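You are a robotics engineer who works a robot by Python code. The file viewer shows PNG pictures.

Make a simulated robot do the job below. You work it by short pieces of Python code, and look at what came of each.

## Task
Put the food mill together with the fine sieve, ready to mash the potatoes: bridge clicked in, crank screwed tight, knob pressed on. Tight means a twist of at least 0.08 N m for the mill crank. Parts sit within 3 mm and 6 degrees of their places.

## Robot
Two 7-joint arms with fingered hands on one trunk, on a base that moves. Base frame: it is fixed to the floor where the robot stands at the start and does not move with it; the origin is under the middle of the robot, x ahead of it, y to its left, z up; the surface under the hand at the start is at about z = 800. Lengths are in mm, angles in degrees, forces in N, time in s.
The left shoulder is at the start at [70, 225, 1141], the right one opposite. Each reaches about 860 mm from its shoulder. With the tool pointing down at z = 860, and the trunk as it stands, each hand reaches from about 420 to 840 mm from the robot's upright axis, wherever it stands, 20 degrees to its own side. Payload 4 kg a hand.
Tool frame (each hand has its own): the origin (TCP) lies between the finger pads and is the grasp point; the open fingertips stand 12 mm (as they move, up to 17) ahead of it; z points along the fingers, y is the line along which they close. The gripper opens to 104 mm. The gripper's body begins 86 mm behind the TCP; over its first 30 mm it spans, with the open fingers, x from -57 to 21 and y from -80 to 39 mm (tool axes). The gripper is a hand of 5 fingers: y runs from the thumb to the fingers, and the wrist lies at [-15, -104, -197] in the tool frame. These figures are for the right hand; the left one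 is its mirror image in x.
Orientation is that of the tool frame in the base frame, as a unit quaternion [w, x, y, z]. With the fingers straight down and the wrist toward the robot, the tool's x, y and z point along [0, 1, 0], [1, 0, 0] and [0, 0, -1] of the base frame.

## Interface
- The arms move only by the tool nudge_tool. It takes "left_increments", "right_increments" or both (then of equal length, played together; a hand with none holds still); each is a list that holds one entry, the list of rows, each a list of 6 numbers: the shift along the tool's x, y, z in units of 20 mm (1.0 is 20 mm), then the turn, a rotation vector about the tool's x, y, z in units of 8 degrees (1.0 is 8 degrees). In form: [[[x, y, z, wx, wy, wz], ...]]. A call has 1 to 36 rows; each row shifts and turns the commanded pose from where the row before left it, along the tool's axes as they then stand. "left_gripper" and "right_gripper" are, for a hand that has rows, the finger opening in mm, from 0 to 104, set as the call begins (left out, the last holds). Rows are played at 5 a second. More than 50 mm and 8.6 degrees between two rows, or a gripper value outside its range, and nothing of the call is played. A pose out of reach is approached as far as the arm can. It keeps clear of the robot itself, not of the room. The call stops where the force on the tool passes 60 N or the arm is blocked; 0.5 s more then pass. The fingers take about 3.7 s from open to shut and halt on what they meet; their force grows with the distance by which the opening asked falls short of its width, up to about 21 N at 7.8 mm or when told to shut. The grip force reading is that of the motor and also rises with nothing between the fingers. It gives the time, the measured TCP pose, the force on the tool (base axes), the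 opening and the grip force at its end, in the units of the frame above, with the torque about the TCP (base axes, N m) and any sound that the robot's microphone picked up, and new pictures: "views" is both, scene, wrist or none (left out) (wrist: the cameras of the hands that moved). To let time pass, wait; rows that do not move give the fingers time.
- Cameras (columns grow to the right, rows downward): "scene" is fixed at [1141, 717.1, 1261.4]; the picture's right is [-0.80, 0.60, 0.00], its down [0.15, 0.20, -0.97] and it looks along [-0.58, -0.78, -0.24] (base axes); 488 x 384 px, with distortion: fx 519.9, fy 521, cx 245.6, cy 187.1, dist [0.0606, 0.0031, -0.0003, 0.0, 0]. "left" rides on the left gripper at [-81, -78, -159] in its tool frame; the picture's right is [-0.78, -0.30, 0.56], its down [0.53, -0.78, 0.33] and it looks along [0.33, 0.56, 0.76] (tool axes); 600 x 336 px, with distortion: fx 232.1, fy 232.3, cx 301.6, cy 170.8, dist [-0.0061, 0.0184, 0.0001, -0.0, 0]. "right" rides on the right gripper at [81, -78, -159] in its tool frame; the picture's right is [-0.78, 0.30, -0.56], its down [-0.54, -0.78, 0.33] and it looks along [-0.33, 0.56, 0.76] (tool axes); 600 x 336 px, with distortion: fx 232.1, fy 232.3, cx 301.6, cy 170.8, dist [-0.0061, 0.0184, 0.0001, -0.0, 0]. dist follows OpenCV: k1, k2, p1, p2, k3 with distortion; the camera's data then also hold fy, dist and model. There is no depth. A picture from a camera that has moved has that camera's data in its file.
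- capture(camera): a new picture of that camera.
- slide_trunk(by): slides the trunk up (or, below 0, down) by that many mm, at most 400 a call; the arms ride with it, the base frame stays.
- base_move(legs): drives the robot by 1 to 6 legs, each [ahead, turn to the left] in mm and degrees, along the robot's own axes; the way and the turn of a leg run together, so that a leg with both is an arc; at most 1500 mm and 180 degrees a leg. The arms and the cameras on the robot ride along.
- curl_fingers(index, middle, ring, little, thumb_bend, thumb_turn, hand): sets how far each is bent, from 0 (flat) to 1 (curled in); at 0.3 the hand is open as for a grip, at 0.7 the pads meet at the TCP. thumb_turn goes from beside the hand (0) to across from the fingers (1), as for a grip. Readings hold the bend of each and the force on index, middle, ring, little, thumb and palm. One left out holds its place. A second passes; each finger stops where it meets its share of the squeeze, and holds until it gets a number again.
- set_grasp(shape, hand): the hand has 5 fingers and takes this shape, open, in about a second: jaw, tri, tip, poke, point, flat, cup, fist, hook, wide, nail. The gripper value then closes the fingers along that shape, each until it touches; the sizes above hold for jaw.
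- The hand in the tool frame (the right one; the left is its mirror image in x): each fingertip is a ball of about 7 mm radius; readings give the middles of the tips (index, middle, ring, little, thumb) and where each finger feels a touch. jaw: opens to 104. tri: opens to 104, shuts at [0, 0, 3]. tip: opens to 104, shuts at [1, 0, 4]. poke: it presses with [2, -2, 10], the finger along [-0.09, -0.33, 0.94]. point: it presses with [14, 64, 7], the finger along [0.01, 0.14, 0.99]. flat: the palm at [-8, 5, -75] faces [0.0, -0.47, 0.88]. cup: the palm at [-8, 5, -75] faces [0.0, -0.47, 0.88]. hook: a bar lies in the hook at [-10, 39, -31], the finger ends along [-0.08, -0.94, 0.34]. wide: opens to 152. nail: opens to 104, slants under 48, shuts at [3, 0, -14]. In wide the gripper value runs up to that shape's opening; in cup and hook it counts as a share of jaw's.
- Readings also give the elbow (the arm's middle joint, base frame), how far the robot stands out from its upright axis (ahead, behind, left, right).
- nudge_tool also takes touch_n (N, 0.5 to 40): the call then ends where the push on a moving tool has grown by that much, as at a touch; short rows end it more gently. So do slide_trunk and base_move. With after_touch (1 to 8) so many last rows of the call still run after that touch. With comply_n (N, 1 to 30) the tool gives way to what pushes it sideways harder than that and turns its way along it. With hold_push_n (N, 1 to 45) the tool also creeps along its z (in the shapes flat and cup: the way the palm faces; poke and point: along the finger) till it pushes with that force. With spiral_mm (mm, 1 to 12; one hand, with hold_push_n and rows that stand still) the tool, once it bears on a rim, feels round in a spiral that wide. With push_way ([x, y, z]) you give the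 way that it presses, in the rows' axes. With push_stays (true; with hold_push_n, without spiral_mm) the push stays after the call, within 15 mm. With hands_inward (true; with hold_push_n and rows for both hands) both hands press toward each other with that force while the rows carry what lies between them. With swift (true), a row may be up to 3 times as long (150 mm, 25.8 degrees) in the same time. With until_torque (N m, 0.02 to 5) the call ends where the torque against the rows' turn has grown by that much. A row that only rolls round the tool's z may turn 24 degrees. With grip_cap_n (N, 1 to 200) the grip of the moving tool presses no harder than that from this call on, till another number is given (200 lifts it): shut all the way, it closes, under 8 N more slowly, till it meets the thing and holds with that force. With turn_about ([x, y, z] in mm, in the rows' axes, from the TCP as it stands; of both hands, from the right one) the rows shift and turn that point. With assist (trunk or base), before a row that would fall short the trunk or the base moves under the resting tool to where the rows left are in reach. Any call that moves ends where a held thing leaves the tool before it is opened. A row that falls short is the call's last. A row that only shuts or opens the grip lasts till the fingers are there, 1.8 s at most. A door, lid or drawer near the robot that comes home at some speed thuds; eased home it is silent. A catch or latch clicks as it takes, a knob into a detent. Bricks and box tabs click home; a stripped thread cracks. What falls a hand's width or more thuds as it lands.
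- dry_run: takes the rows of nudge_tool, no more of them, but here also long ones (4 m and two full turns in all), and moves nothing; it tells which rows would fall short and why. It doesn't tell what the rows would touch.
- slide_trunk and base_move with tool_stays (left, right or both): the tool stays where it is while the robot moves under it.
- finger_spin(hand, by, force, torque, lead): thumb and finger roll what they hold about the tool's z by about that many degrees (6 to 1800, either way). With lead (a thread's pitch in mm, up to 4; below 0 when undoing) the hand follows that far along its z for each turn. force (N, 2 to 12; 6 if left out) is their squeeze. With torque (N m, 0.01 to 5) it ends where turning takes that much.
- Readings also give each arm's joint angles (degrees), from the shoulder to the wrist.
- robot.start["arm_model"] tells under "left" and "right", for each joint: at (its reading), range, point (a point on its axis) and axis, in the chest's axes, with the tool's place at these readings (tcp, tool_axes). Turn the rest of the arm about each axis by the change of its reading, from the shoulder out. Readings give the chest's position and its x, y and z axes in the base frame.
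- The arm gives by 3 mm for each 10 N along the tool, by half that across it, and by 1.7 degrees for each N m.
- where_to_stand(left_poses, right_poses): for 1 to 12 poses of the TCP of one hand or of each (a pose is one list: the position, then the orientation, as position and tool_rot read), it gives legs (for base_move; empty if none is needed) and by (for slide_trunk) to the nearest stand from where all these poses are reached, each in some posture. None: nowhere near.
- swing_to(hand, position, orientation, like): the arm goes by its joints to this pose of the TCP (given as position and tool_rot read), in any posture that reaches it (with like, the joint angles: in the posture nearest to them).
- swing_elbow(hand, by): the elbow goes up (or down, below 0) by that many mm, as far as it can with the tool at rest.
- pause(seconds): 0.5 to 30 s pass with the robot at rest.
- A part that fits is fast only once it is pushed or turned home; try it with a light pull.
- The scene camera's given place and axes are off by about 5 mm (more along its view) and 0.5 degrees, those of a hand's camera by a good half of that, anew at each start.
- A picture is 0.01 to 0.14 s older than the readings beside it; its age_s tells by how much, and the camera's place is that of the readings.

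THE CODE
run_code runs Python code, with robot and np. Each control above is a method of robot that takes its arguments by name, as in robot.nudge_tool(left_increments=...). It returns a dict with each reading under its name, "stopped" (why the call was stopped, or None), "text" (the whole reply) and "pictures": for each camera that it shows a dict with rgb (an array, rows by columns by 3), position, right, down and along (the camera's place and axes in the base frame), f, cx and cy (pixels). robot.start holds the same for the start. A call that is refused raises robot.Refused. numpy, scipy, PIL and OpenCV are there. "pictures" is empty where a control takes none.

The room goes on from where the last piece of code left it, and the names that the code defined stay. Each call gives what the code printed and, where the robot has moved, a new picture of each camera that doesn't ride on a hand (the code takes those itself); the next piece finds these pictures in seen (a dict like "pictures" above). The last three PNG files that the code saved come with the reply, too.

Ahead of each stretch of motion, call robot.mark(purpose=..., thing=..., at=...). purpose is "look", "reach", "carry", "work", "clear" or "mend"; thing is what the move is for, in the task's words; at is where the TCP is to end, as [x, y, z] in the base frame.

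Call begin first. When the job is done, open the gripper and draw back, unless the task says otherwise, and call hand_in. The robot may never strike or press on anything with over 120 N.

Request:
begin()

```text
The code runs in /workdir/runs/start0.
time_s: 0.0
left_position: [590.9, 41.9, 1224.1]
left_tool_rot: [0.0, 0.707, 0.707, 0.0]
left_contact_force: [0.4, -0.1, -0.2]
left_torque: [0.0, 0.0, 0.03]
left_gripper_width: 103.6
left_finger_force: 0.0
left_shape: jaw
left_bend: [0.3, 0.3, 0.3, 0.3, 0.3, 0.97]
left_finger forces: [0.1, 0.0, 0.1, 0.1, 0.0, 0.0]
left_fingertips: [[-5.7, 57.8, 2.6], [11.2, 58.4, 4.4], [27.7, 59.9, 0.3], [42.5, 56.9, -19.3], [-0.3, -58.3, 2.1]]
left_joint angles: [98.3, 7.8, -46.4, 75.9, 48.6, -115.2, 47.1]
left_elbow: [393.0, 256.2, 1202.2]
right_position: [435.1, -441.4, 1218.1]
right_tool_rot: [0.0, 0.707, 0.707, 0.0]
right_contact_force: [0.1, 0.7, 0.2]
right_torque: [0.01, -0.01, -0.02]
right_gripper_width: 103.7
right_finger_force: 0.0
right_shape: jaw
right_bend: [0.3, 0.3, 0.3, 0.3, 0.3, 0.97]
right_finger forces: [0.0, 0.1, 0.1, 0.1, 0.0, 0.0]
right_fingertips: [[5.8, 58.1, 3.3], [-11.0, 58.5, 3.7], [-28.3, 59.7, -0.9], [-42.9, 57.7, -18.6], [0.4, -58.8, 1.4]]
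right_joint angles: [11.9, 112.9, 19.2, 99.8, 109.4, -79.4, 16.7]
right_elbow: [62.7, -524.0, 1275.8]
trunk travel left (down, up): [-636.0, 304.0]
robot x, y, heading: [0.9, -1.5, 0.3]
stands out: [667.0, 270.0, 332.0, 599.0]
chest position: [-0.5, 1.1, 1141.1]
chest axes: [[1.0, 0.0, -0.0002], [0.0, 1.0, 0.0002], [0.0002, -0.0002, 1.0]]
at 0 s; pictures: scene
```

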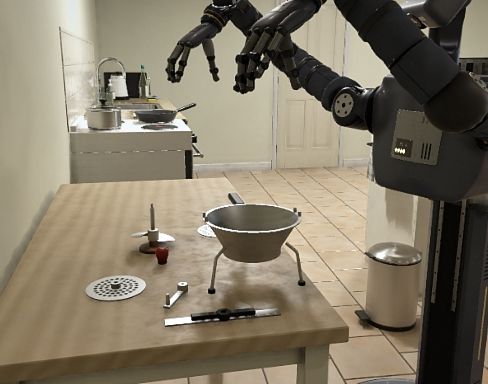

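```python
from PIL import Image
import cv2
def save(p,name,s=2,crop=None):
    im=Image.fromarray(np.asarray(p['rgb']).astype(np.uint8))
    if crop: im=im.crop(crop)
    im=im.resize((int(im.width*s),int(im.height*s)),Image.LANCZOS); im.save(name)
print(robot.start.keys())
P0={}
for c in ['scene','left','right']:
    r=robot.capture(camera=c)
    P0[c]=r['pictures'][c]
    print({k:v for k,v in P0[c].items() if k!='rgb'})
save(P0['scene'],'scene.png',5,(70,170,330,345))
save(P0['left'],'left.png',2)
save(P0['right'],'right.png',2)
print(robot.start['arm_model'])
```

```text
dict_keys(['stopped', 'text', 'time_s', 'left_position', 'left_tool_rot', 'left_contact_force', 'left_torque', 'left_gripper_width', 'left_finger_force', 'left_shape', 'left_bend', 'left_finger forces', 'left_fingertips', 'left_joint angles', 'left_elbow', 'right_position', 'right_tool_rot', 'right_contact_force', 'right_torque', 'right_gripper_width', 'right_finger_force', 'right_shape', 'right_bend', 'right_finger forces', 'right_fingertips', 'right_joint angles', 'right_elbow', 'trunk travel left (down, up)', 'robot x, y, heading', 'stands out', 'chest position', 'chest axes', 'pictures', 'arm_model'])
{'position': array([1141. ,  717.1, 1261.4]), 'right': array([-0.8034,  0.5954,  0.    ]), 'down': array([ 0.1453,  0.196 , -0.9698]), 'along': array([-0.5774, -0.7791, -0.244 ]), 'f': 519.9, 'cx': 245.6, 'cy': 187.1, 'fy': 521.0, 'dist': array([ 0.0606,  0.0031, -0.0003,  0.    ,  0.    ]), 'model': 'radial', 'age_s': 0.129}
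{'position': array([ 511.9,  -40.3, 1383.7]), 'right': array([-0.2961, -0.7765, -0.5562]), 'down': array([-0.7772,  0.5343, -0.3323]), 'along': array([ 0.5552,  0.3339, -0.7618]), 'f': 232.1, 'cx': 301.6, 'cy': 170.8, 'fy': 232.3, 'dist': array([-0.0061,  0.0184,  0.0001, -0.    ,  0.    ]), 'model': 'radial', 'age_s': 0.11}
{'position': array([ 356.3, -362.7, 1378.7]), 'right': array([ 0.2953, -0.7769,  0.5561]), 'down': array([-0.7776, -0.5336, -0.3327]), 'along': array([ 0.5551, -0.3342, -0.7616]), 'f': 232.1, 'cx': 301.6, 'cy': 170.8, 'fy': 232.3, 'dist': array([-0.0061,  0.0184,  0.0001, -0.    ,  0.    ]), 'model': 'radial', 'age_s': 0.116}
{'left': {'at': [98.25, 7.77, -46.36, 75.89, 48.64, -115.17, 47.06], 'range': [[-66.0, 170.0], [-23.0, 147.0], [-147.0, 147.0], [2.0, 144.0], [-164.0, 164.0], [-115.0, 115.0], [-172.0, 172.0]], 'point': [[69.8, 155.2, 0.1], [69.8, 225.2, 0.0], [166.9, 238.6, 14.1], [393.3, 255.5, 61.0], [435.8, 195.9, 130.8], [485.7, 56.3, 280.7], [518.8, 56.3, 236.8]], 'axis': [[0.0, -1.0, 0.0002], [-0.1437, 0.0002, 0.9896], [-0.9805, -0.1352, -0.1424], [0.1963, -0.6839, -0.7027], [-0.2367, 0.6624, -0.7108], [-0.5844, -0.6815, -0.4404], [-0.6018, 0.0, 0.7986]], 'slides': [False, False, False, False, False, False, False], 'tcp': [590.2, 41.3, 83.4], 'tool_axes': [[-0.0003, 1.0, -0.0002], [1.0, 0.0003, 0.0], [0.0, -0.0002, -1.0]]}, 'right': {'at': [11.9, 112.87, 19.21, 99.75, 109.36, -79.4, 16.66], 'range': [[-66.0, 170.0], [-23.0, 147.0], [-147.0, 147.0], [2.0, 144.0], [-164.0, 164.0], [-115.0, 115.0], [-172.0, 172.0]], 'point': [[69.8, -154.8, 0.1], [69.8, -224.8, 0.1], [61.9, -316.0, 37.8], [60.6, -526.3, 135.5], [147.5, -516.0, 186.3], [329.3, -456.5, 274.8], [362.4, -456.5, 230.9]], 'axis': [[0.0, -1.0, 0.0002], [-0.9785, 0.0, -0.2064], [-0.0802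, -0.9213, 0.3804], [-0.5015, 0.3671, 0.7834], [0.8626, 0.2822, 0.42], [0.2294, -0.9579, 0.1726], [0.6019, 0.0003, -0.7985]], 'slides': [False, False, False, False, False, False, False], 'tcp': [433.8, -441.5, 77.6], 'tool_axes': [[-0.0005, 1.0, 0.0], [1.0, 0.0005, 0.0002], [0.0002, 0.0, -1.0]]}}
at 0 s; pictures: scene.png, left.png, right.png
```

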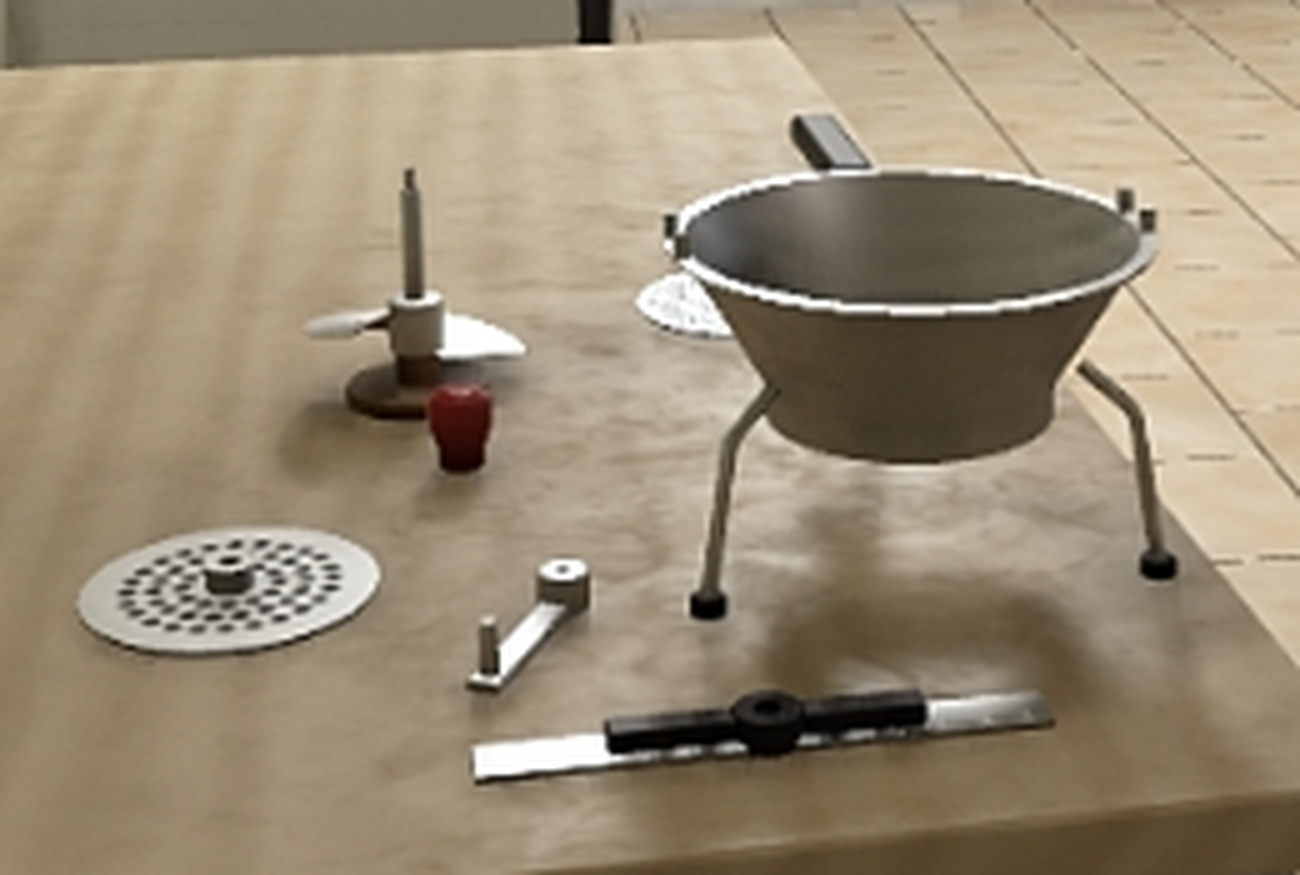

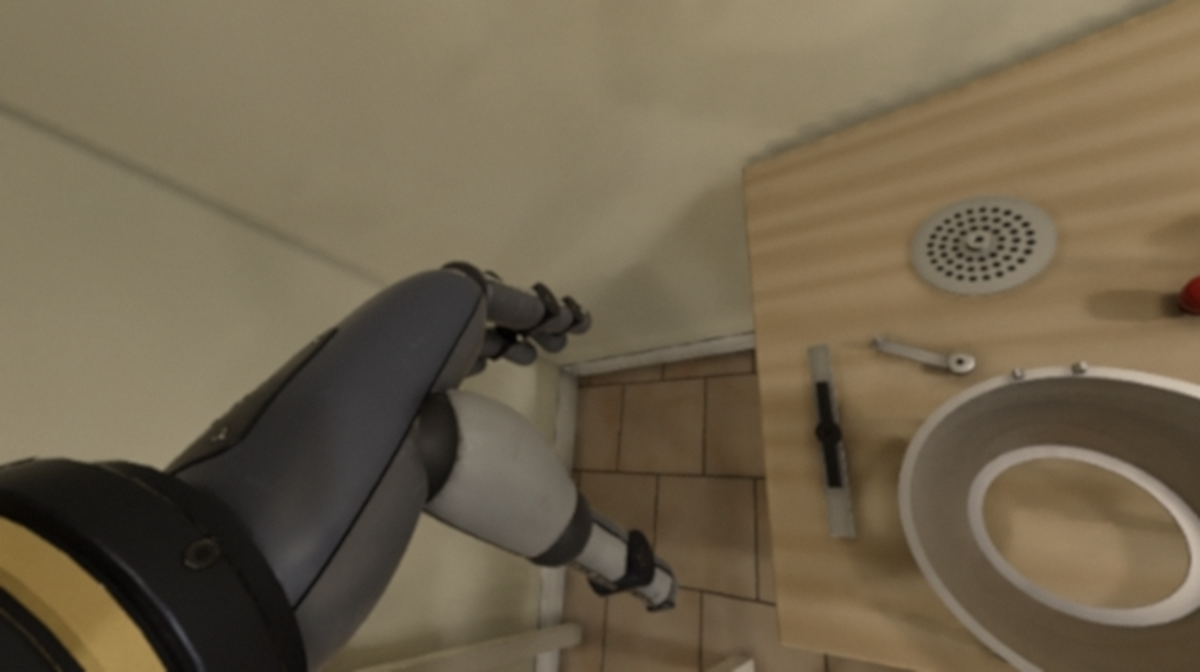

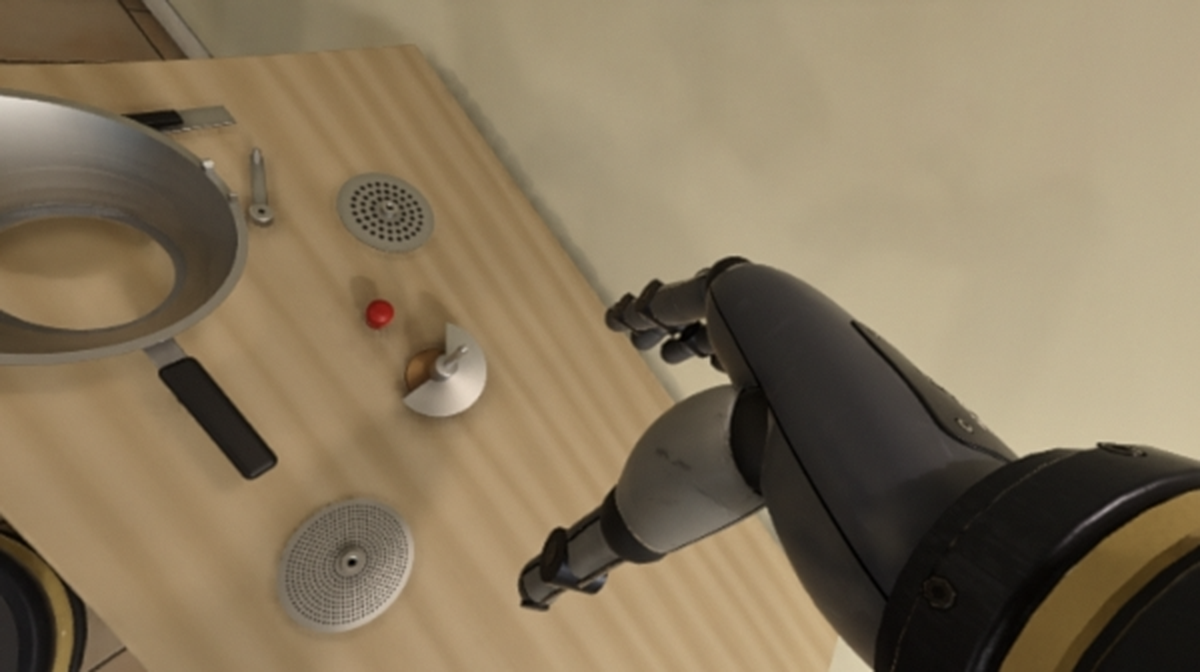

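```python
from scipy.spatial.transform import Rotation as Rot
from scipy.optimize import least_squares
from PIL import ImageDraw
np.set_printoptions(precision=2,suppress=True,linewidth=160)
def cap(c,n=1):
    acc=None
    for i in range(n):
        p=robot.capture(camera=c)['pictures'][c]
        acc=p['rgb'].astype(float) if acc is None else acc+p['rgb']
    p=dict(p); p['rgb']=acc/n
    return p
def KK(p): return np.array([[p['f'],0,p['cx']],[0,p['fy'],p['cy']],[0,0,1.]])
def RR(p):
    M=np.array([p['right'],p['down'],p['along']]); u,s,vt=np.linalg.svd(M); return u@vt
def ray(p,uv):
    n=cv2.undistortPoints(np.array([[uv]],float),KK(p),np.array(p['dist'],float))[0,0]
    d=RR(p).T@np.array([n[0],n[1],1]); return np.array(p['position'],float),d/np.linalg.norm(d)
def onz(p,uv,z):
    o,d=ray(p,uv); return o+d*(z-o[2])/d[2]
def proj(p,X):
    X=np.atleast_2d(np.array(X,float)); c=(X-p['position'])@RR(p).T
    x=c[:,0]/c[:,2]; y=c[:,1]/c[:,2]; k1,k2,p1,p2,k3=p['dist']; r2=x*x+y*y
    f=1+k1*r2+k2*r2*r2+k3*r2**3
    xd=x*f+2*p1*x*y+p2*(r2+2*x*x); yd=y*f+p1*(r2+2*y*y)+2*p2*x*y
    return np.stack([p['f']*xd+p['cx'],p['fy']*yd+p['cy']],1)
def tri(*obs):
    A=np.zeros((3,3));b=np.zeros(3)
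    for p,uv in obs:
        o,d=ray(p,uv);M=np.eye(3)-np.outer(d,d);A+=M;b+=M@o
    X=np.linalg.solve(A,b)
    return X,[np.round(proj(p,X)[0]-uv,1) for p,uv in obs]
def zoom(p,name,box,s=8,curves=(),pts=(),gamma=1.0,grid=10):
    x0,y0,x1,y1=box
    a=(255*(np.clip(p['rgb'],0,255)/255.)**gamma).astype(np.uint8)
    im=Image.fromarray(a).crop(box).resize(((x1-x0)*s,(y1-y0)*s),Image.BICUBIC)
    d=ImageDraw.Draw(im)
    T=lambda uv:((uv[0]-x0+.5)*s,(uv[1]-y0+.5)*s)
    if grid:
        for x in range(-(-x0//grid)*grid,x1,grid):
            X=T((x,0))[0]; d.line([(X,0),(X,8)],fill='yellow'); d.text((X+2,8),str(x),fill='yellow')
            for y in range(-(-y0//grid)*grid,y1,grid):
                Y=T((0,y))[1]; d.rectangle([X-1,Y-1,X,Y],fill='cyan')
        for y in range(-(-y0//grid)*grid,y1,grid):
            Y=T((0,y))[1]; d.line([(0,Y),(8,Y)],fill='yellow'); d.text((10,Y-5),str(y),fill='yellow')
    for c in curves:
        d.line([T(u) for u in proj(p,c)],fill='lime',width=1)
    for X in pts:
        u=T(proj(p,X)[0]); d.line([(u[0]-5,u[1]),(u[0]+5,u[1])],fill='red'); d.line([(u[0],u[1]-5),(u[0],u[1]+5)],fill='red')
    if name: im.save(name)
    return im
def circ(c,r,n=72):
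    t=np.linspace(0,2*np.pi,n+1); return np.array(c,float)+np.stack([r*np.cos(t),r*np.sin(t),0*t],1)
S0=cap('scene',8);L0=cap('left',8);R0=cap('right',8)
print(robot.capture(camera='scene')['text'])
zoom(S0,'a.png',(190,185,315,300),10)
zoom(S0,'b.png',(80,195,200,315),10)
zoom(S0,'c.png',(155,270,290,335),10)
```

```text
taken
at 0 s; pictures: a.png, b.png, c.png
```

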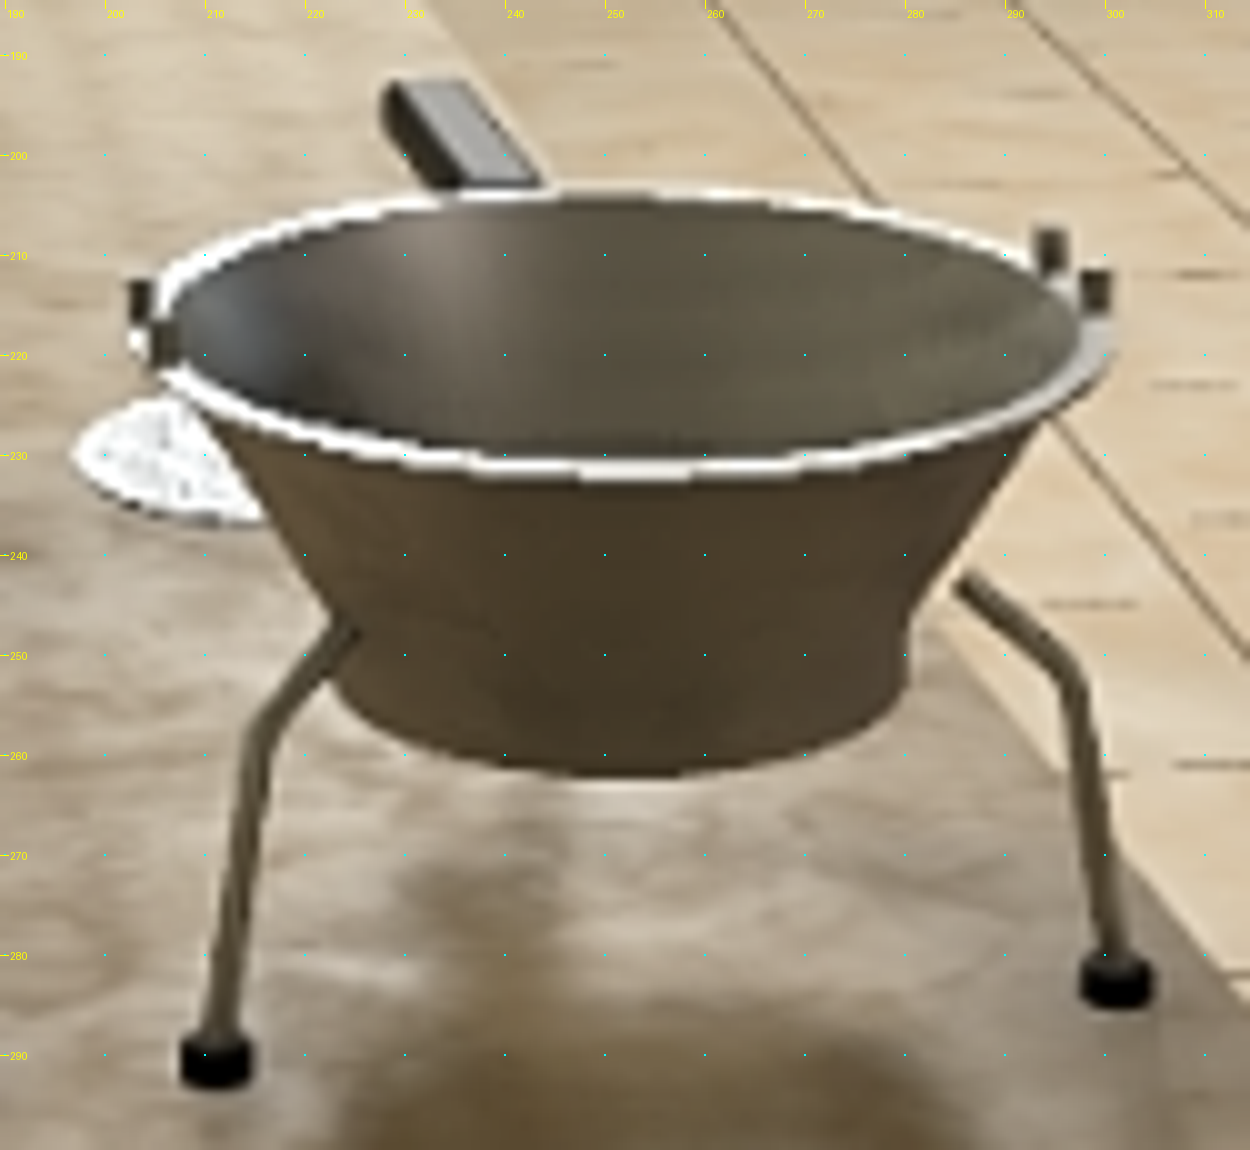

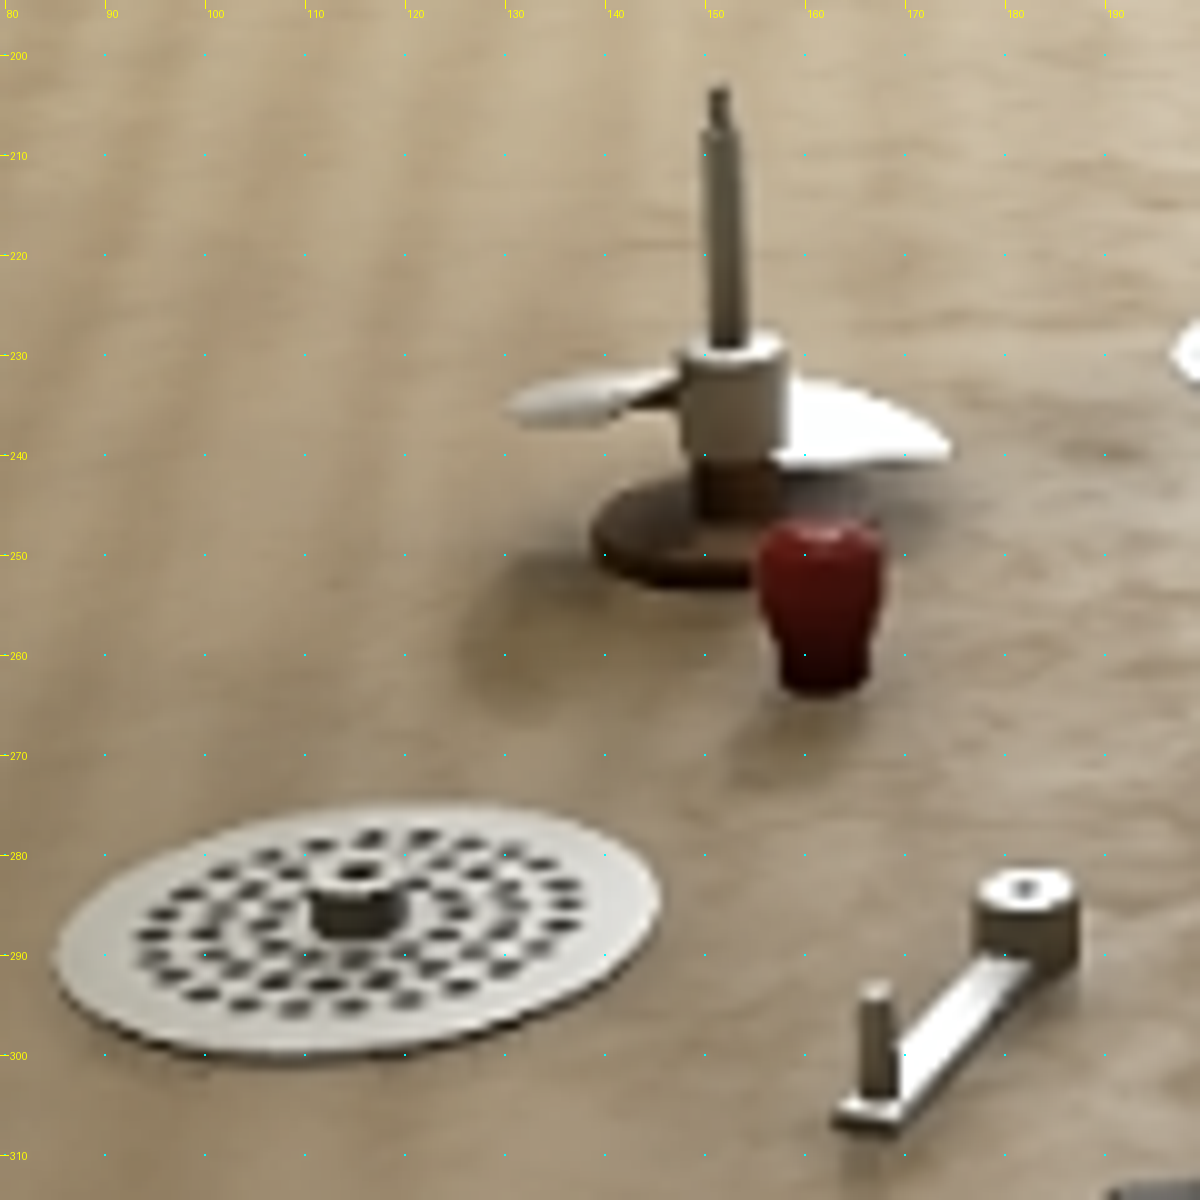

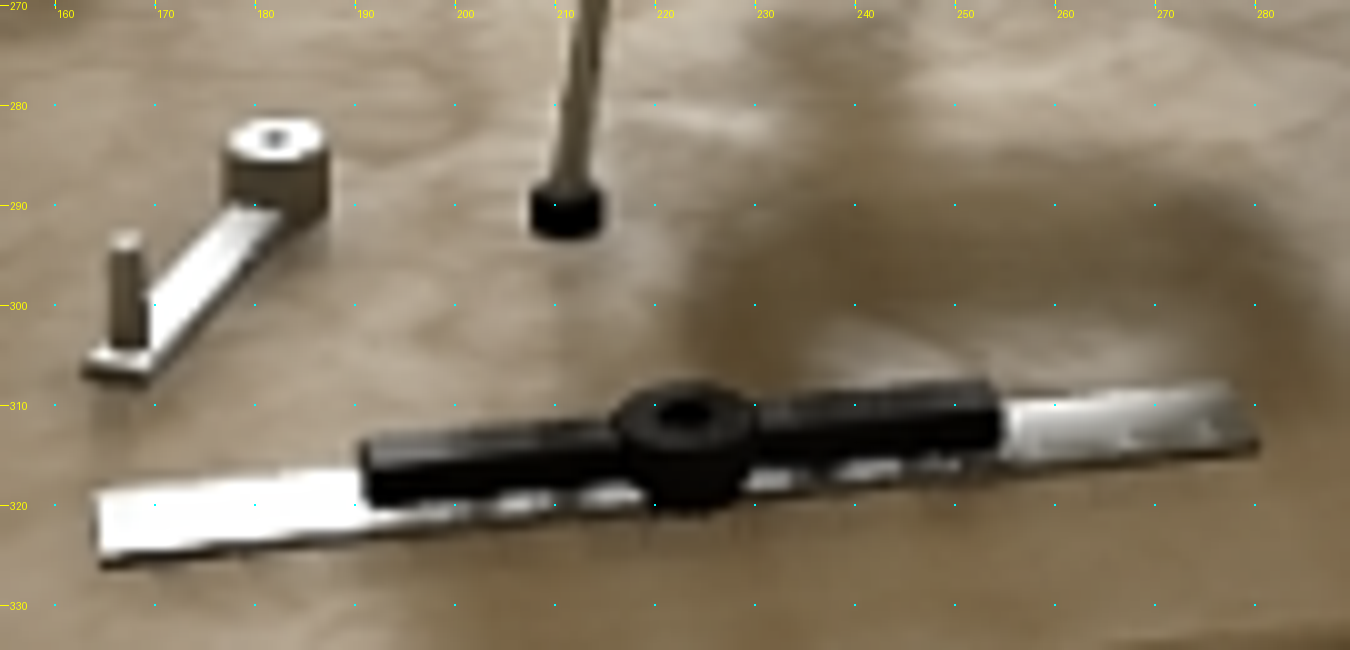

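```python
zoom(L0,'a.png',(395,90,600,336),5)
zoom(R0,'b.png',(0,35,230,200),6)
zoom(R0,'c.png',(120,140,260,325),7)
```

```text
at 0 s; pictures: a.png, b.png, c.png
```

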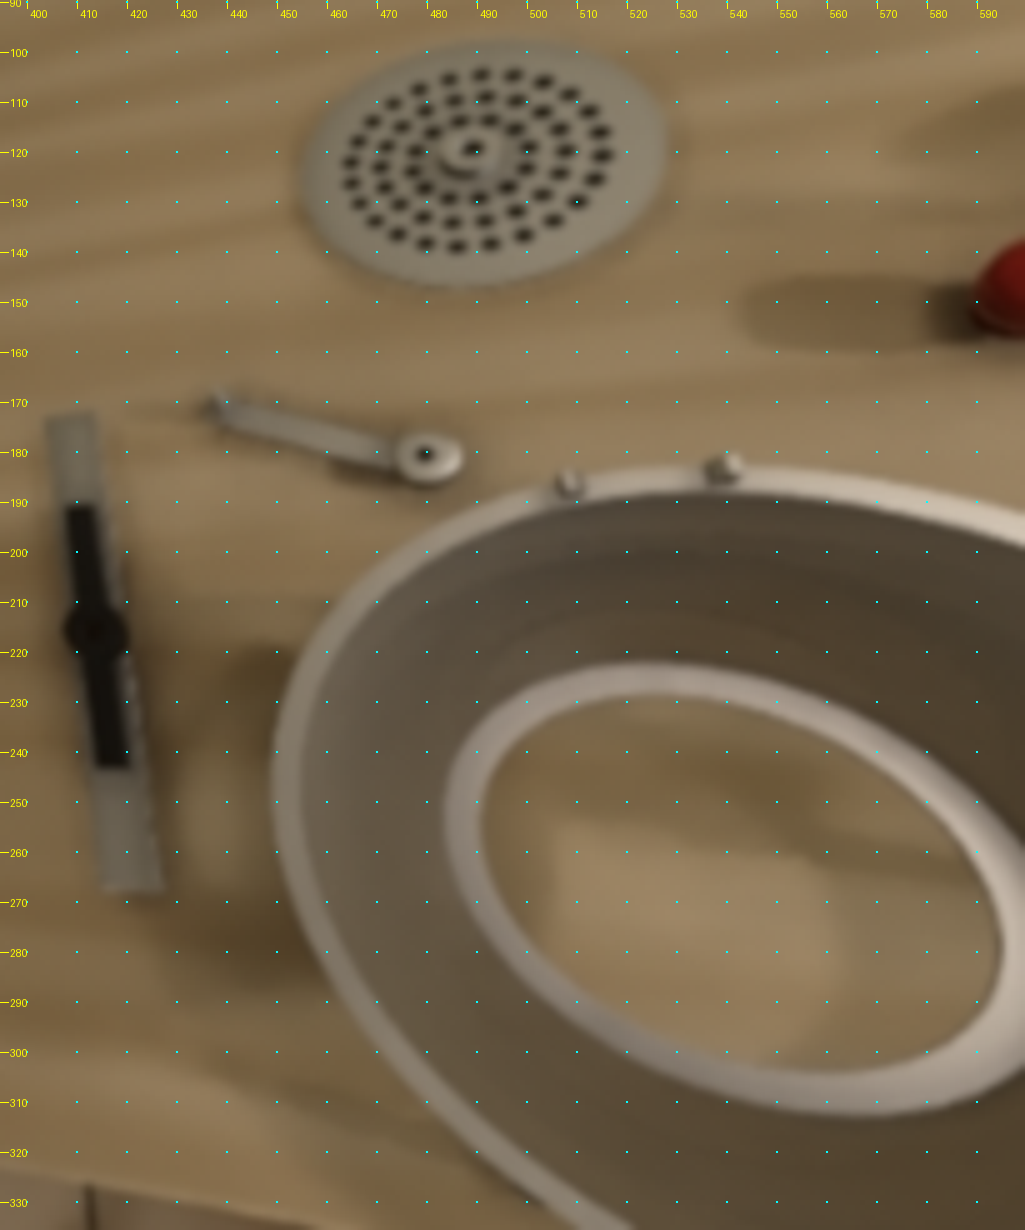

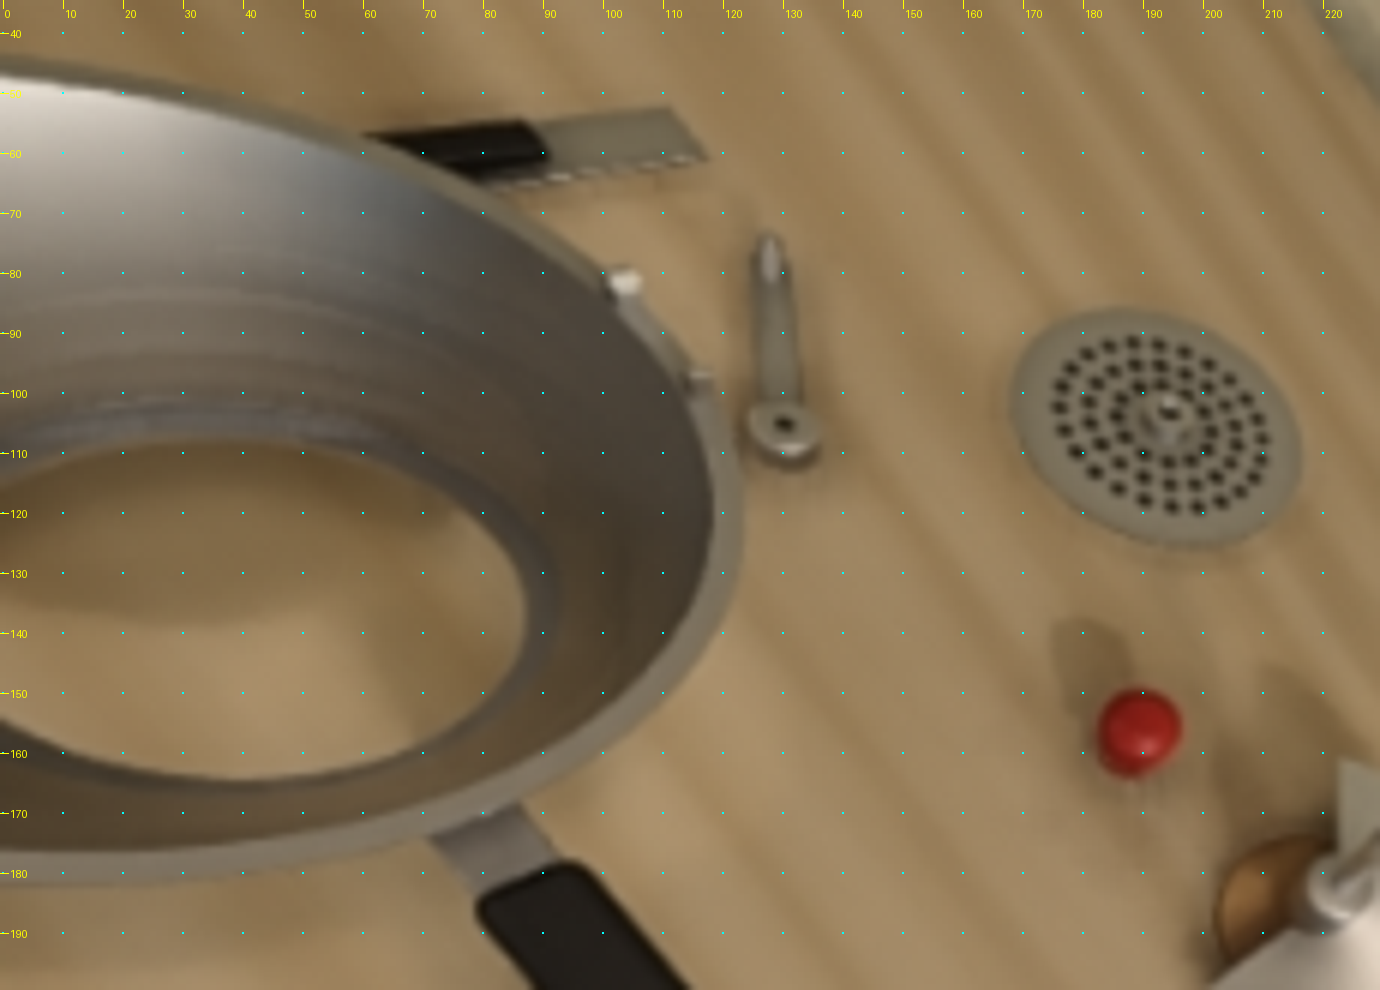

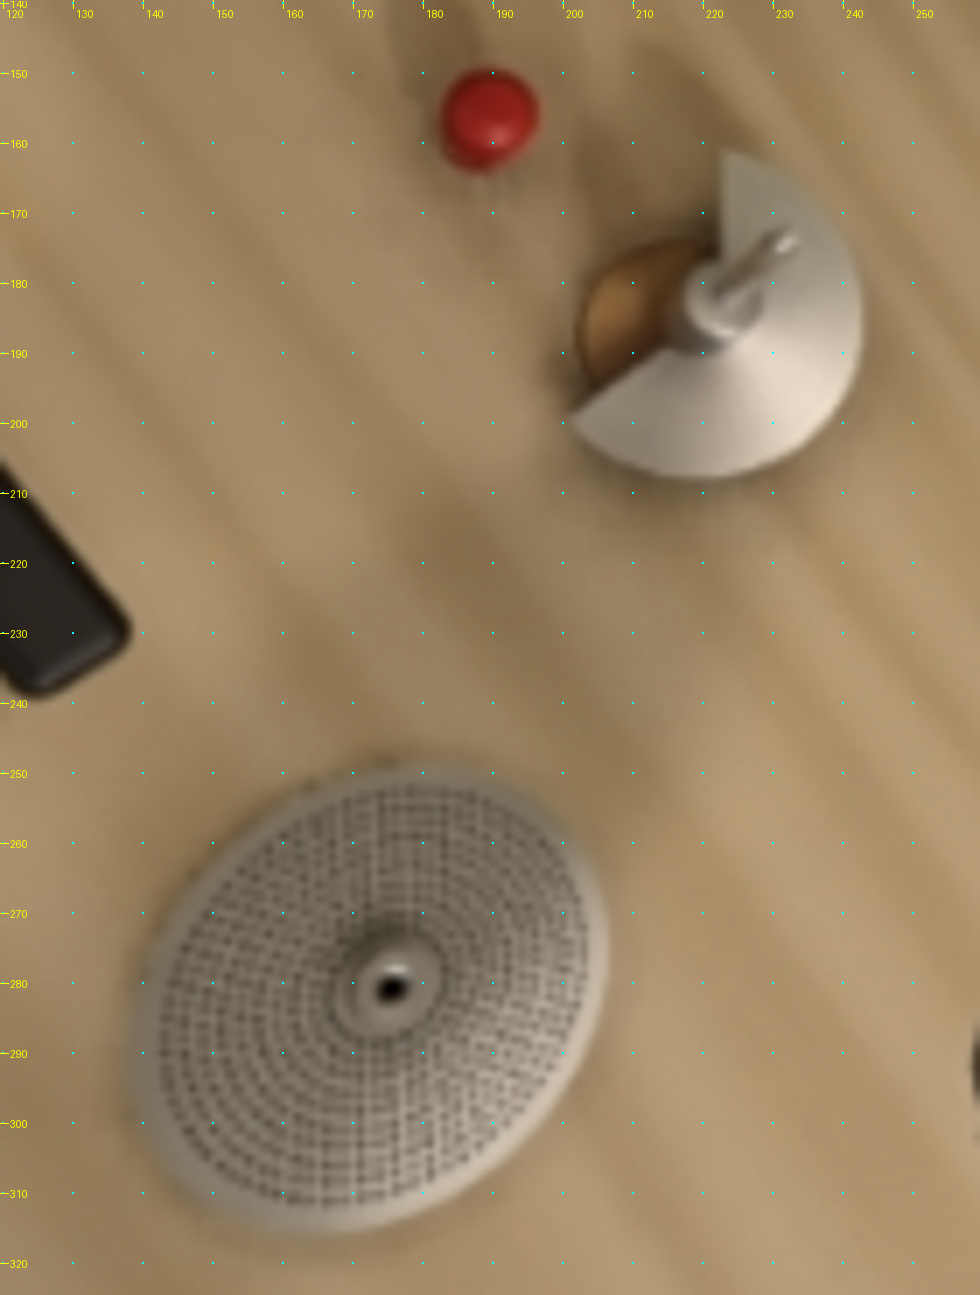

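```python
print('coarse hub',tri((S0,(115.3,281.7)),(L0,(489.3,119)),(R0,(194.4,102.7))))
print('crank hub',tri((S0,(182,283.3)),(L0,(479.8,180.3)),(R0,(130.2,105.1))))
print('crank pin top',tri((S0,(167.1,293.3)),(L0,(438.5,169)),(R0,(127.8,74.5))))
print('bridge corner a',tri((S0,(163.8,318.8)),(L0,(413.6,171.8)),(R0,(117.2,60.6))))
print('bridge corner b',tri((S0,(164.4,325)),(L0,(403.5,173)),(R0,(111,52.3))))
print('bridge corner c',tri((S0,(280.3,313.2)),(L0,(415,268))))
print('bridge corner d',tri((S0,(277,307.6)),(L0,(427.8,268))))
print('bridge hole',tri((S0,(223,311)),(L0,(413.6,215.5))))
print('knob top',tri((S0,(161.6,248)),(R0,(189.8,155.3))))
print('rotor top',tri((S0,(151.4,203.3)),(R0,(231.8,173.7))))
print('rotor hub top',tri((S0,(152.6,229.3)),(R0,(223,182.5))))
print('lug1',tri((S0,(205.8,217)),(L0,(509,185.5)),(R0,(104,80.5))))
print('lug2',tri((S0,(203.5,212.8)),(L0,(540,182.5)),(R0,(116,96.5))))
for z in (800,810,815): print('fine',onz(R0,(175.6,280.2),z))
print('feet',onz(S0,(211.2,292),800),onz(S0,(301.2,284),800))
print('table corners',onz(S0,(348,327),800),onz(S0,(226,178),800),onz(S0,(60,184),800))
```

```text
coarse hub (array([ 760.09, -249.58,  806.15]), [array([0.3, 0.4]), array([ 0.7, -0. ]), array([ 0.2, -0.5])])
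crank hub (array([ 654.11, -156.39,  807.1 ]), [array([0.9, 0.5]), array([ 0.8, -0.2]), array([ 0.5, -0.7])])
crank pin top (array([ 712.65, -110.04,  818.6 ]), [array([1.1, 1. ]), array([ 1.4, -0.7]), array([-0.1, -1.2])])
bridge corner a (array([744.42, -64.88, 795.28]), [array([1.1, 0.9]), array([ 1.1, -0.3]), array([ 0.2, -1.2])])
bridge corner b (array([754.44, -44.17, 795.38]), [array([1., 1.]), array([ 1.2, -0.2]), array([ 0.1, -1.3])])
bridge corner c (array([558.05,  46.23, 796.61]), [array([ 2.3, -0. ]), array([ 0.3, -2. ])])
bridge corner d (array([548.49,  23.83, 795.75]), [array([1.7, 0. ]), array([ 0.2, -1.6])])
bridge hole (array([652.12,  -8.91, 806.72]), [array([1.1, 0.2]), array([ 0.1, -0.9])])
knob top (array([ 613.55, -321.99,  824.98]), [array([0.8, 0.2]), array([ 0.8, -0.3])])
rotor top (array([ 588.46, -417.66,  907.34]), [array([0.6, 0.2]), array([ 0.7, -0.3])])
rotor hub top (array([ 588.9 , -417.74,  840.13]), [array([0.4, 0.1]), array([ 0.4, -0.2])])
lug1 (array([ 597.14, -152.85,  940.38]), [array([0.4, 0.2]), array([ 0.2, -0.6]), array([-0.1, -0.1])])
lug2 (array([ 583.93, -181.85,  939.93]), [array([0.7, 0.2]), array([ 0.1, -0.4]), array([ 0.6, -0.1])])
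fine [ 370.39 -440.54  800.  ]
fine [ 370.14 -439.19  810.  ]
fine [ 370.02 -438.52  815.  ]
feet [ 620.23 -102.16  800.  ] [448.56 -22.26 800.  ]
table corners [502.36 156.98 800.  ] [  24.02 -918.73  800.  ] [  572.44 -1202.15   800.  ]
at 0 s; pictures: none, as the robot has not moved
```

```python
from scipy.ndimage import map_coordinates, gaussian_filter
def zp(box,s,pts): return [(box[0]+x/s-.5,box[1]+y/s-.5) for x,y in pts]
def cdist(p,c,r,uv):
    C=proj(p,circ(c,r,720)); out=[]
    for u in uv:
        i=np.argmin(((C[:-1]-u)**2).sum(1)); t=C[i+1]-C[i]; t/=np.linalg.norm(t); d=np.array(u)-C[i]; out.append(t[0]*d[1]-t[1]*d[0])
    return np.array(out)
bL=(395,90);bR=(0,35);bS=(190,185)
rim_in=[(L0,zp(bL,5,[(720,490),(900,510),(1015,545),(520,520),(400,595),(325,690),(301,790),(325,920),(420,1065),(560,1182)])),
        (R0,zp(bR,6,[(10,77),(150,92),(300,133),(450,190),(600,295),(700,440),(714,510),(665,645),(550,748),(400,810),(200,845),(20,850)])),
        (S0,zp(bS,10,[(170,325),(1080,322),(630,198),(630,462),(400,215),(850,213),(400,447),(880,440)]))]
seat_in=[(L0,zp(bL,5,[(660,695),(520,745),(480,830),(530,940),(660,1030),(840,1073),(975,1025),(1003,950),(940,820),(800,725)])),
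         (R0,zp(bR,6,[(20,478),(220,438),(400,470),(505,550),(527,610),(480,705),(380,762),(240,780),(100,762),(10,725)]))]
seat_out=[(L0,zp(bL,5,[(660,662),(500,715),(445,815),(500,945),(650,1055),(860,1116),(1000,1082),(960,790),(820,700)])),
         (R0,zp(bR,6,[(220,402),(420,445),(540,545),(558,610)]))]
for nm,ob,x0 in (('rim',rim_in,[495,-125,930,100]),('seat_in',seat_in,[495,-125,860,52]),('seat_out',seat_out,[495,-125,860,62])):
    s=least_squares(lambda x:np.concatenate([cdist(p,x[:3],x[3],uv) for p,uv in ob]),x0,diff_step=1e-4)
    print(nm,s.x,s.fun)
```

```text
rim [ 495.86 -124.12  930.82   99.55] [ 0.32  0.55 -0.29 -0.2  -2.01 -1.21 -0.08  1.09  1.26  0.49 -0.06  0.99  0.54  0.94  0.05 -0.16  0.26 -0.09  0.38  0.2  -0.06  0.15  0.46 -2.94 -0.91 -0.8
 -0.67 -0.87 -0.16 -1.19]
seat_in [ 495.47 -124.76  851.44   52.8 ] [ 0.2  -0.58  0.62  0.15 -0.8   0.18  0.44 -0.18 -0.33  0.08 -0.43 -0.13  0.52  0.24  0.14 -0.51  0.01 -0.18  0.17  0.24]
seat_out [ 495.42 -124.19  856.63   61.39] [ 1.17 -0.1   0.84 -0.4  -1.41  0.75  0.4  -0.9   0.26 -0.42  0.08 -0.26 -0.48]
at 0 s; pictures: none, as the robot has not moved
```

```python
from scipy.spatial.transform import Slerp
from scipy.interpolate import PchipInterpolator
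def q2R(q): return Rot.from_quat([q[1],q[2],q[3],q[0]])
def R2q(R): q=R.as_quat(); return [float(q[3]),float(q[0]),float(q[1]),float(q[2])]
DOWN=Rot.from_matrix(np.array([[0,1,0],[1,0,0],[0,0,-1.]]).T)
def yawR(a): return Rot.from_euler('z',a,degrees=True)*DOWN
last=robot.start
def pose(h,r=None):
    r=r or last
    return np.array(r[h+'_position'],float),q2R(r[h+'_tool_rot'])
def rows_from(poses):
    out=[]
    for (p0,Ra),(p1,Rb) in zip(poses[:-1],poses[1:]):
        out.append([float(v) for v in np.r_[Ra.inv().apply(p1-p0)/20,np.degrees((Ra.inv()*Rb).as_rotvec())/8]])
    return out
def dry(h,wps,start=None):
    ps=[start or pose(h)]+[(np.array(p,float),R) for p,R in wps]
    return robot.dry_run(**{h+'_increments':[rows_from(ps)]})
for ya,yb in ((0,0),(0,20),(20,20),(30,40),(-20,0),(45,65)):
    r=dry('right',[((370,-440,880),yawR(ya)),((370,-440,806),yawR(ya)),((370,-440,1000),yawR(ya)),((495,-124,1000),yawR(yb)),((495,-124,866),yawR(yb))])
    print(ya,yb,r['text'])
print(r.keys())
print('handle end',tri((S0,(232.5,192.7)),(R0,(131,233.5))))
```

```text
0 0 every row is in reach
right fingertips at the last pose, as now bent (base frame): [[552.0, -118.0, 864.0], [553.0, -135.0, 863.0], [553.0, -152.0, 867.0], [551.0, -167.0, 886.0], [435.0, -124.0, 865.0]]
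0 20 every row is in reach
right fingertips at the last pose, as now bent (base frame): [[546.0, -99.0, 864.0], [553.0, -114.0, 863.0], [559.0, -130.0, 867.0], [562.0, -145.0, 886.0], [438.0, -144.0, 865.0]]
20 20 every row is in reach
right fingertips at the last pose, as now bent (base frame): [[546.0, -99.0, 864.0], [553.0, -114.0, 863.0], [559.0, -130.0, 867.0], [562.0, -145.0, 886.0], [438.0, -144.0, 865.0]]
30 40 every row is in reach
right fingertips at the last pose, as now bent (base frame): [[534.0, -82.0, 864.0], [546.0, -95.0, 863.0], [557.0, -108.0, 867.0], [565.0, -120.0, 886.0], [449.0, -162.0, 865.0]]
-20 0 every row is in reach
right fingertips at the last pose, as now bent (base frame): [[552.0, -118.0, 864.0], [553.0, -135.0, 863.0], [553.0, -152.0, 867.0], [551.0, -167.0, 886.0], [435.0, -124.0, 865.0]]
45 65 every row is in reach
right fingertips at the last pose, as now bent (base frame): [[513.0, -69.0, 864.0], [529.0, -75.0, 863.0], [544.0, -83.0, 867.0], [557.0, -91.0, 886.0], [469.0, -178.0, 865.0]]
dict_keys(['stopped', 'text', 'every row is in reach', 'right fingertips at the last pose, as now bent (base frame)', 'pictures'])
handle end (array([ 404.29, -330.53,  924.54]), [array([0.6, 0. ]), array([ 1.1, -0.5])])
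at 0 s; pictures: scene
```

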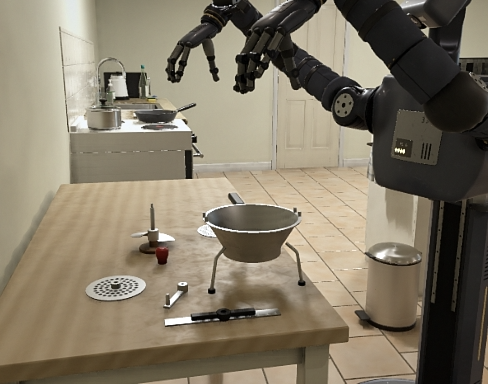

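```python
AM=robot.start['arm_model']
def fk(h,q,full=False):
    m=AM[h]; R=np.eye(3); t=np.zeros(3); pts=[]
    for i in range(7):
        a=np.array(m['axis'][i]);a=a/np.linalg.norm(a); p=np.array(m['point'][i])
        pts.append(R@p+t)
        Ri=Rot.from_rotvec(a*np.radians(q[i]-m['at'][i])).as_matrix()
        t=R@(p-Ri@p)+t; R=R@Ri
    P=R@np.array(m['tcp'])+t; A=R@np.array(m['tool_axes']).T
    return (P,A,np.array(pts)) if full else (P,A)
def ik(h,P,Rt,q0,chest=(0,0,1141),w=0.02):
    lo,hi=np.array(AM[h]['range']).T
    def f(q):
        p,A=fk(h,q); 
        return np.r_[p+chest-P,3*np.degrees((Rot.from_matrix(A).inv()*Rt).as_rotvec()),w*(q-q0),3*((q-(lo+hi)/2)/((hi-lo)/2))**4]
    s=least_squares(f,np.clip(q0,lo+.1,hi-.1),bounds=(lo,hi))
    return s.x,np.linalg.norm(s.fun[:6])
q0=np.array(robot.start['right_joint angles'])
for nm,P in (('sieve',(370,-440,806)),('bowl',(495,-124,866)),('bowl hi',(495,-124,1050)),('rotor',(588,-417,880)),('bridge',(652,-9,803)),('crank',(654,-156,805))):
    for y in (-30,0,30,65,90):
        q,e=ik('right',np.array(P,float),yawR(y),q0)
        print(nm,y,np.round(q),round(e,1),np.round(fk('right',q,True)[2][3]+[0,0,1141]))
```

```text
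sieve -30 [  5. 102. -45. 131.  24. -51. 102.] 0.1 [  79. -551. 1195.]
sieve 0 [ 24. 105. -64. 125.  31. -23.  67.] 0.1 [  50. -548. 1207.]
sieve 30 [-31.  50.  34. 114.  77. -69. -33.] 0.0 [ -19. -485.  957.]
sieve 65 [-24.  64.  23. 101. 100. -76. -69.] 0.0 [  29. -524. 1007.]
sieve 90 [ -8.  75.  -2.  93. 112. -81. -92.] 0.0 [  78. -544. 1054.]
bowl -30 [-66. 147.  50. 123.  58. -68. 127.] 33.7 [ 335. -392. 1245.]
bowl 0 [-66. 147.  46. 123.  47. -57. 108.] 4.1 [ 335. -392. 1244.]
bowl 30 [-54. 147.  20. 120. 164.  16. -38.] 36.9 [ 308. -399. 1290.]
bowl 65 [ 44.  42. -43. 110.  71. -74. -16.] 0.0 [ 257. -435.  967.]
bowl 90 [ 50.  39. -47.  99.  87. -81. -45.] 0.0 [ 281. -422.  981.]
bowl hi -30 [-63. 147.  80. 117.  78. -97. 110.] 0.8 [ 327. -388. 1269.]
bowl hi 0 [-46. 142.  60. 121.  81. -65.  84.] 0.1 [ 271. -416. 1321.]
bowl hi 30 [-42. 136.  53. 119.  94. -45.  43.] 0.1 [ 246. -443. 1317.]
bowl hi 65 [-48. 134.  55. 108. 128. -44. -20.] 0.1 [ 257. -451. 1293.]
bowl hi 90 [-56. 137.  61.  97. 143. -58. -54.] 0.1 [ 283. -439. 1275.]
rotor -30 [-54. 129.  24.  98.  64. -42.  90.] 0.1 [ 254. -475. 1254.]
rotor 0 [-50. 125.  19.  94.  85. -21.  42.] 0.0 [ 233. -490. 1251.]
rotor 30 [-59. 120.  32.  82. 137. -30. -40.] 0.2 [ 227. -506. 1214.]
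rotor 65 [ 55.  52. -35.  61.  93. -86. -67.] 0.1 [ 253. -477. 1031.]
rotor 90 [ 69.  45. -51.  41. 100. -99. -96.] 0.1 [ 301. -449. 1066.]
bridge -30 [-66. 147.  44. 107.  53. -36. 123.] 169.3 [ 335. -393. 1244.]
bridge 0 [-66. 147.  42. 106.  41. -26. 108.] 150.4 [ 335. -393. 1243.]
bridge 30 [-66. 147.  40. 104.  34. -14.  90.] 139.7 [ 335. -394. 1243.]
bridge 65 [ 58.  10. -51.  57.  67. -65. -35.] 0.0 [ 355. -268.  979.]
bridge 90 [ 66.   2. -49.  34.  80. -76. -71.] 0.1 [ 377. -223. 1018.]
crank -30 [-66. 147.  37. 100.  55. -38. 118.] 90.1 [ 335. -394. 1242.]
crank 0 [-66. 147.  34.  98.  45. -24. 101.] 70.5 [ 335. -395. 1241.]
crank 30 [ 48.  28. -43.  79.  48. -65.   1.] 0.0 [ 301. -366.  952.]
crank 65 [ 55.  25. -43.  61.  74. -71. -48.] 0.0 [ 328. -349.  976.]
crank 90 [ 64.  17. -45.  39.  83. -84. -80.] 0.1 [ 362. -309. 1012.]
at 0 s; pictures: none, as the robot has not moved
```

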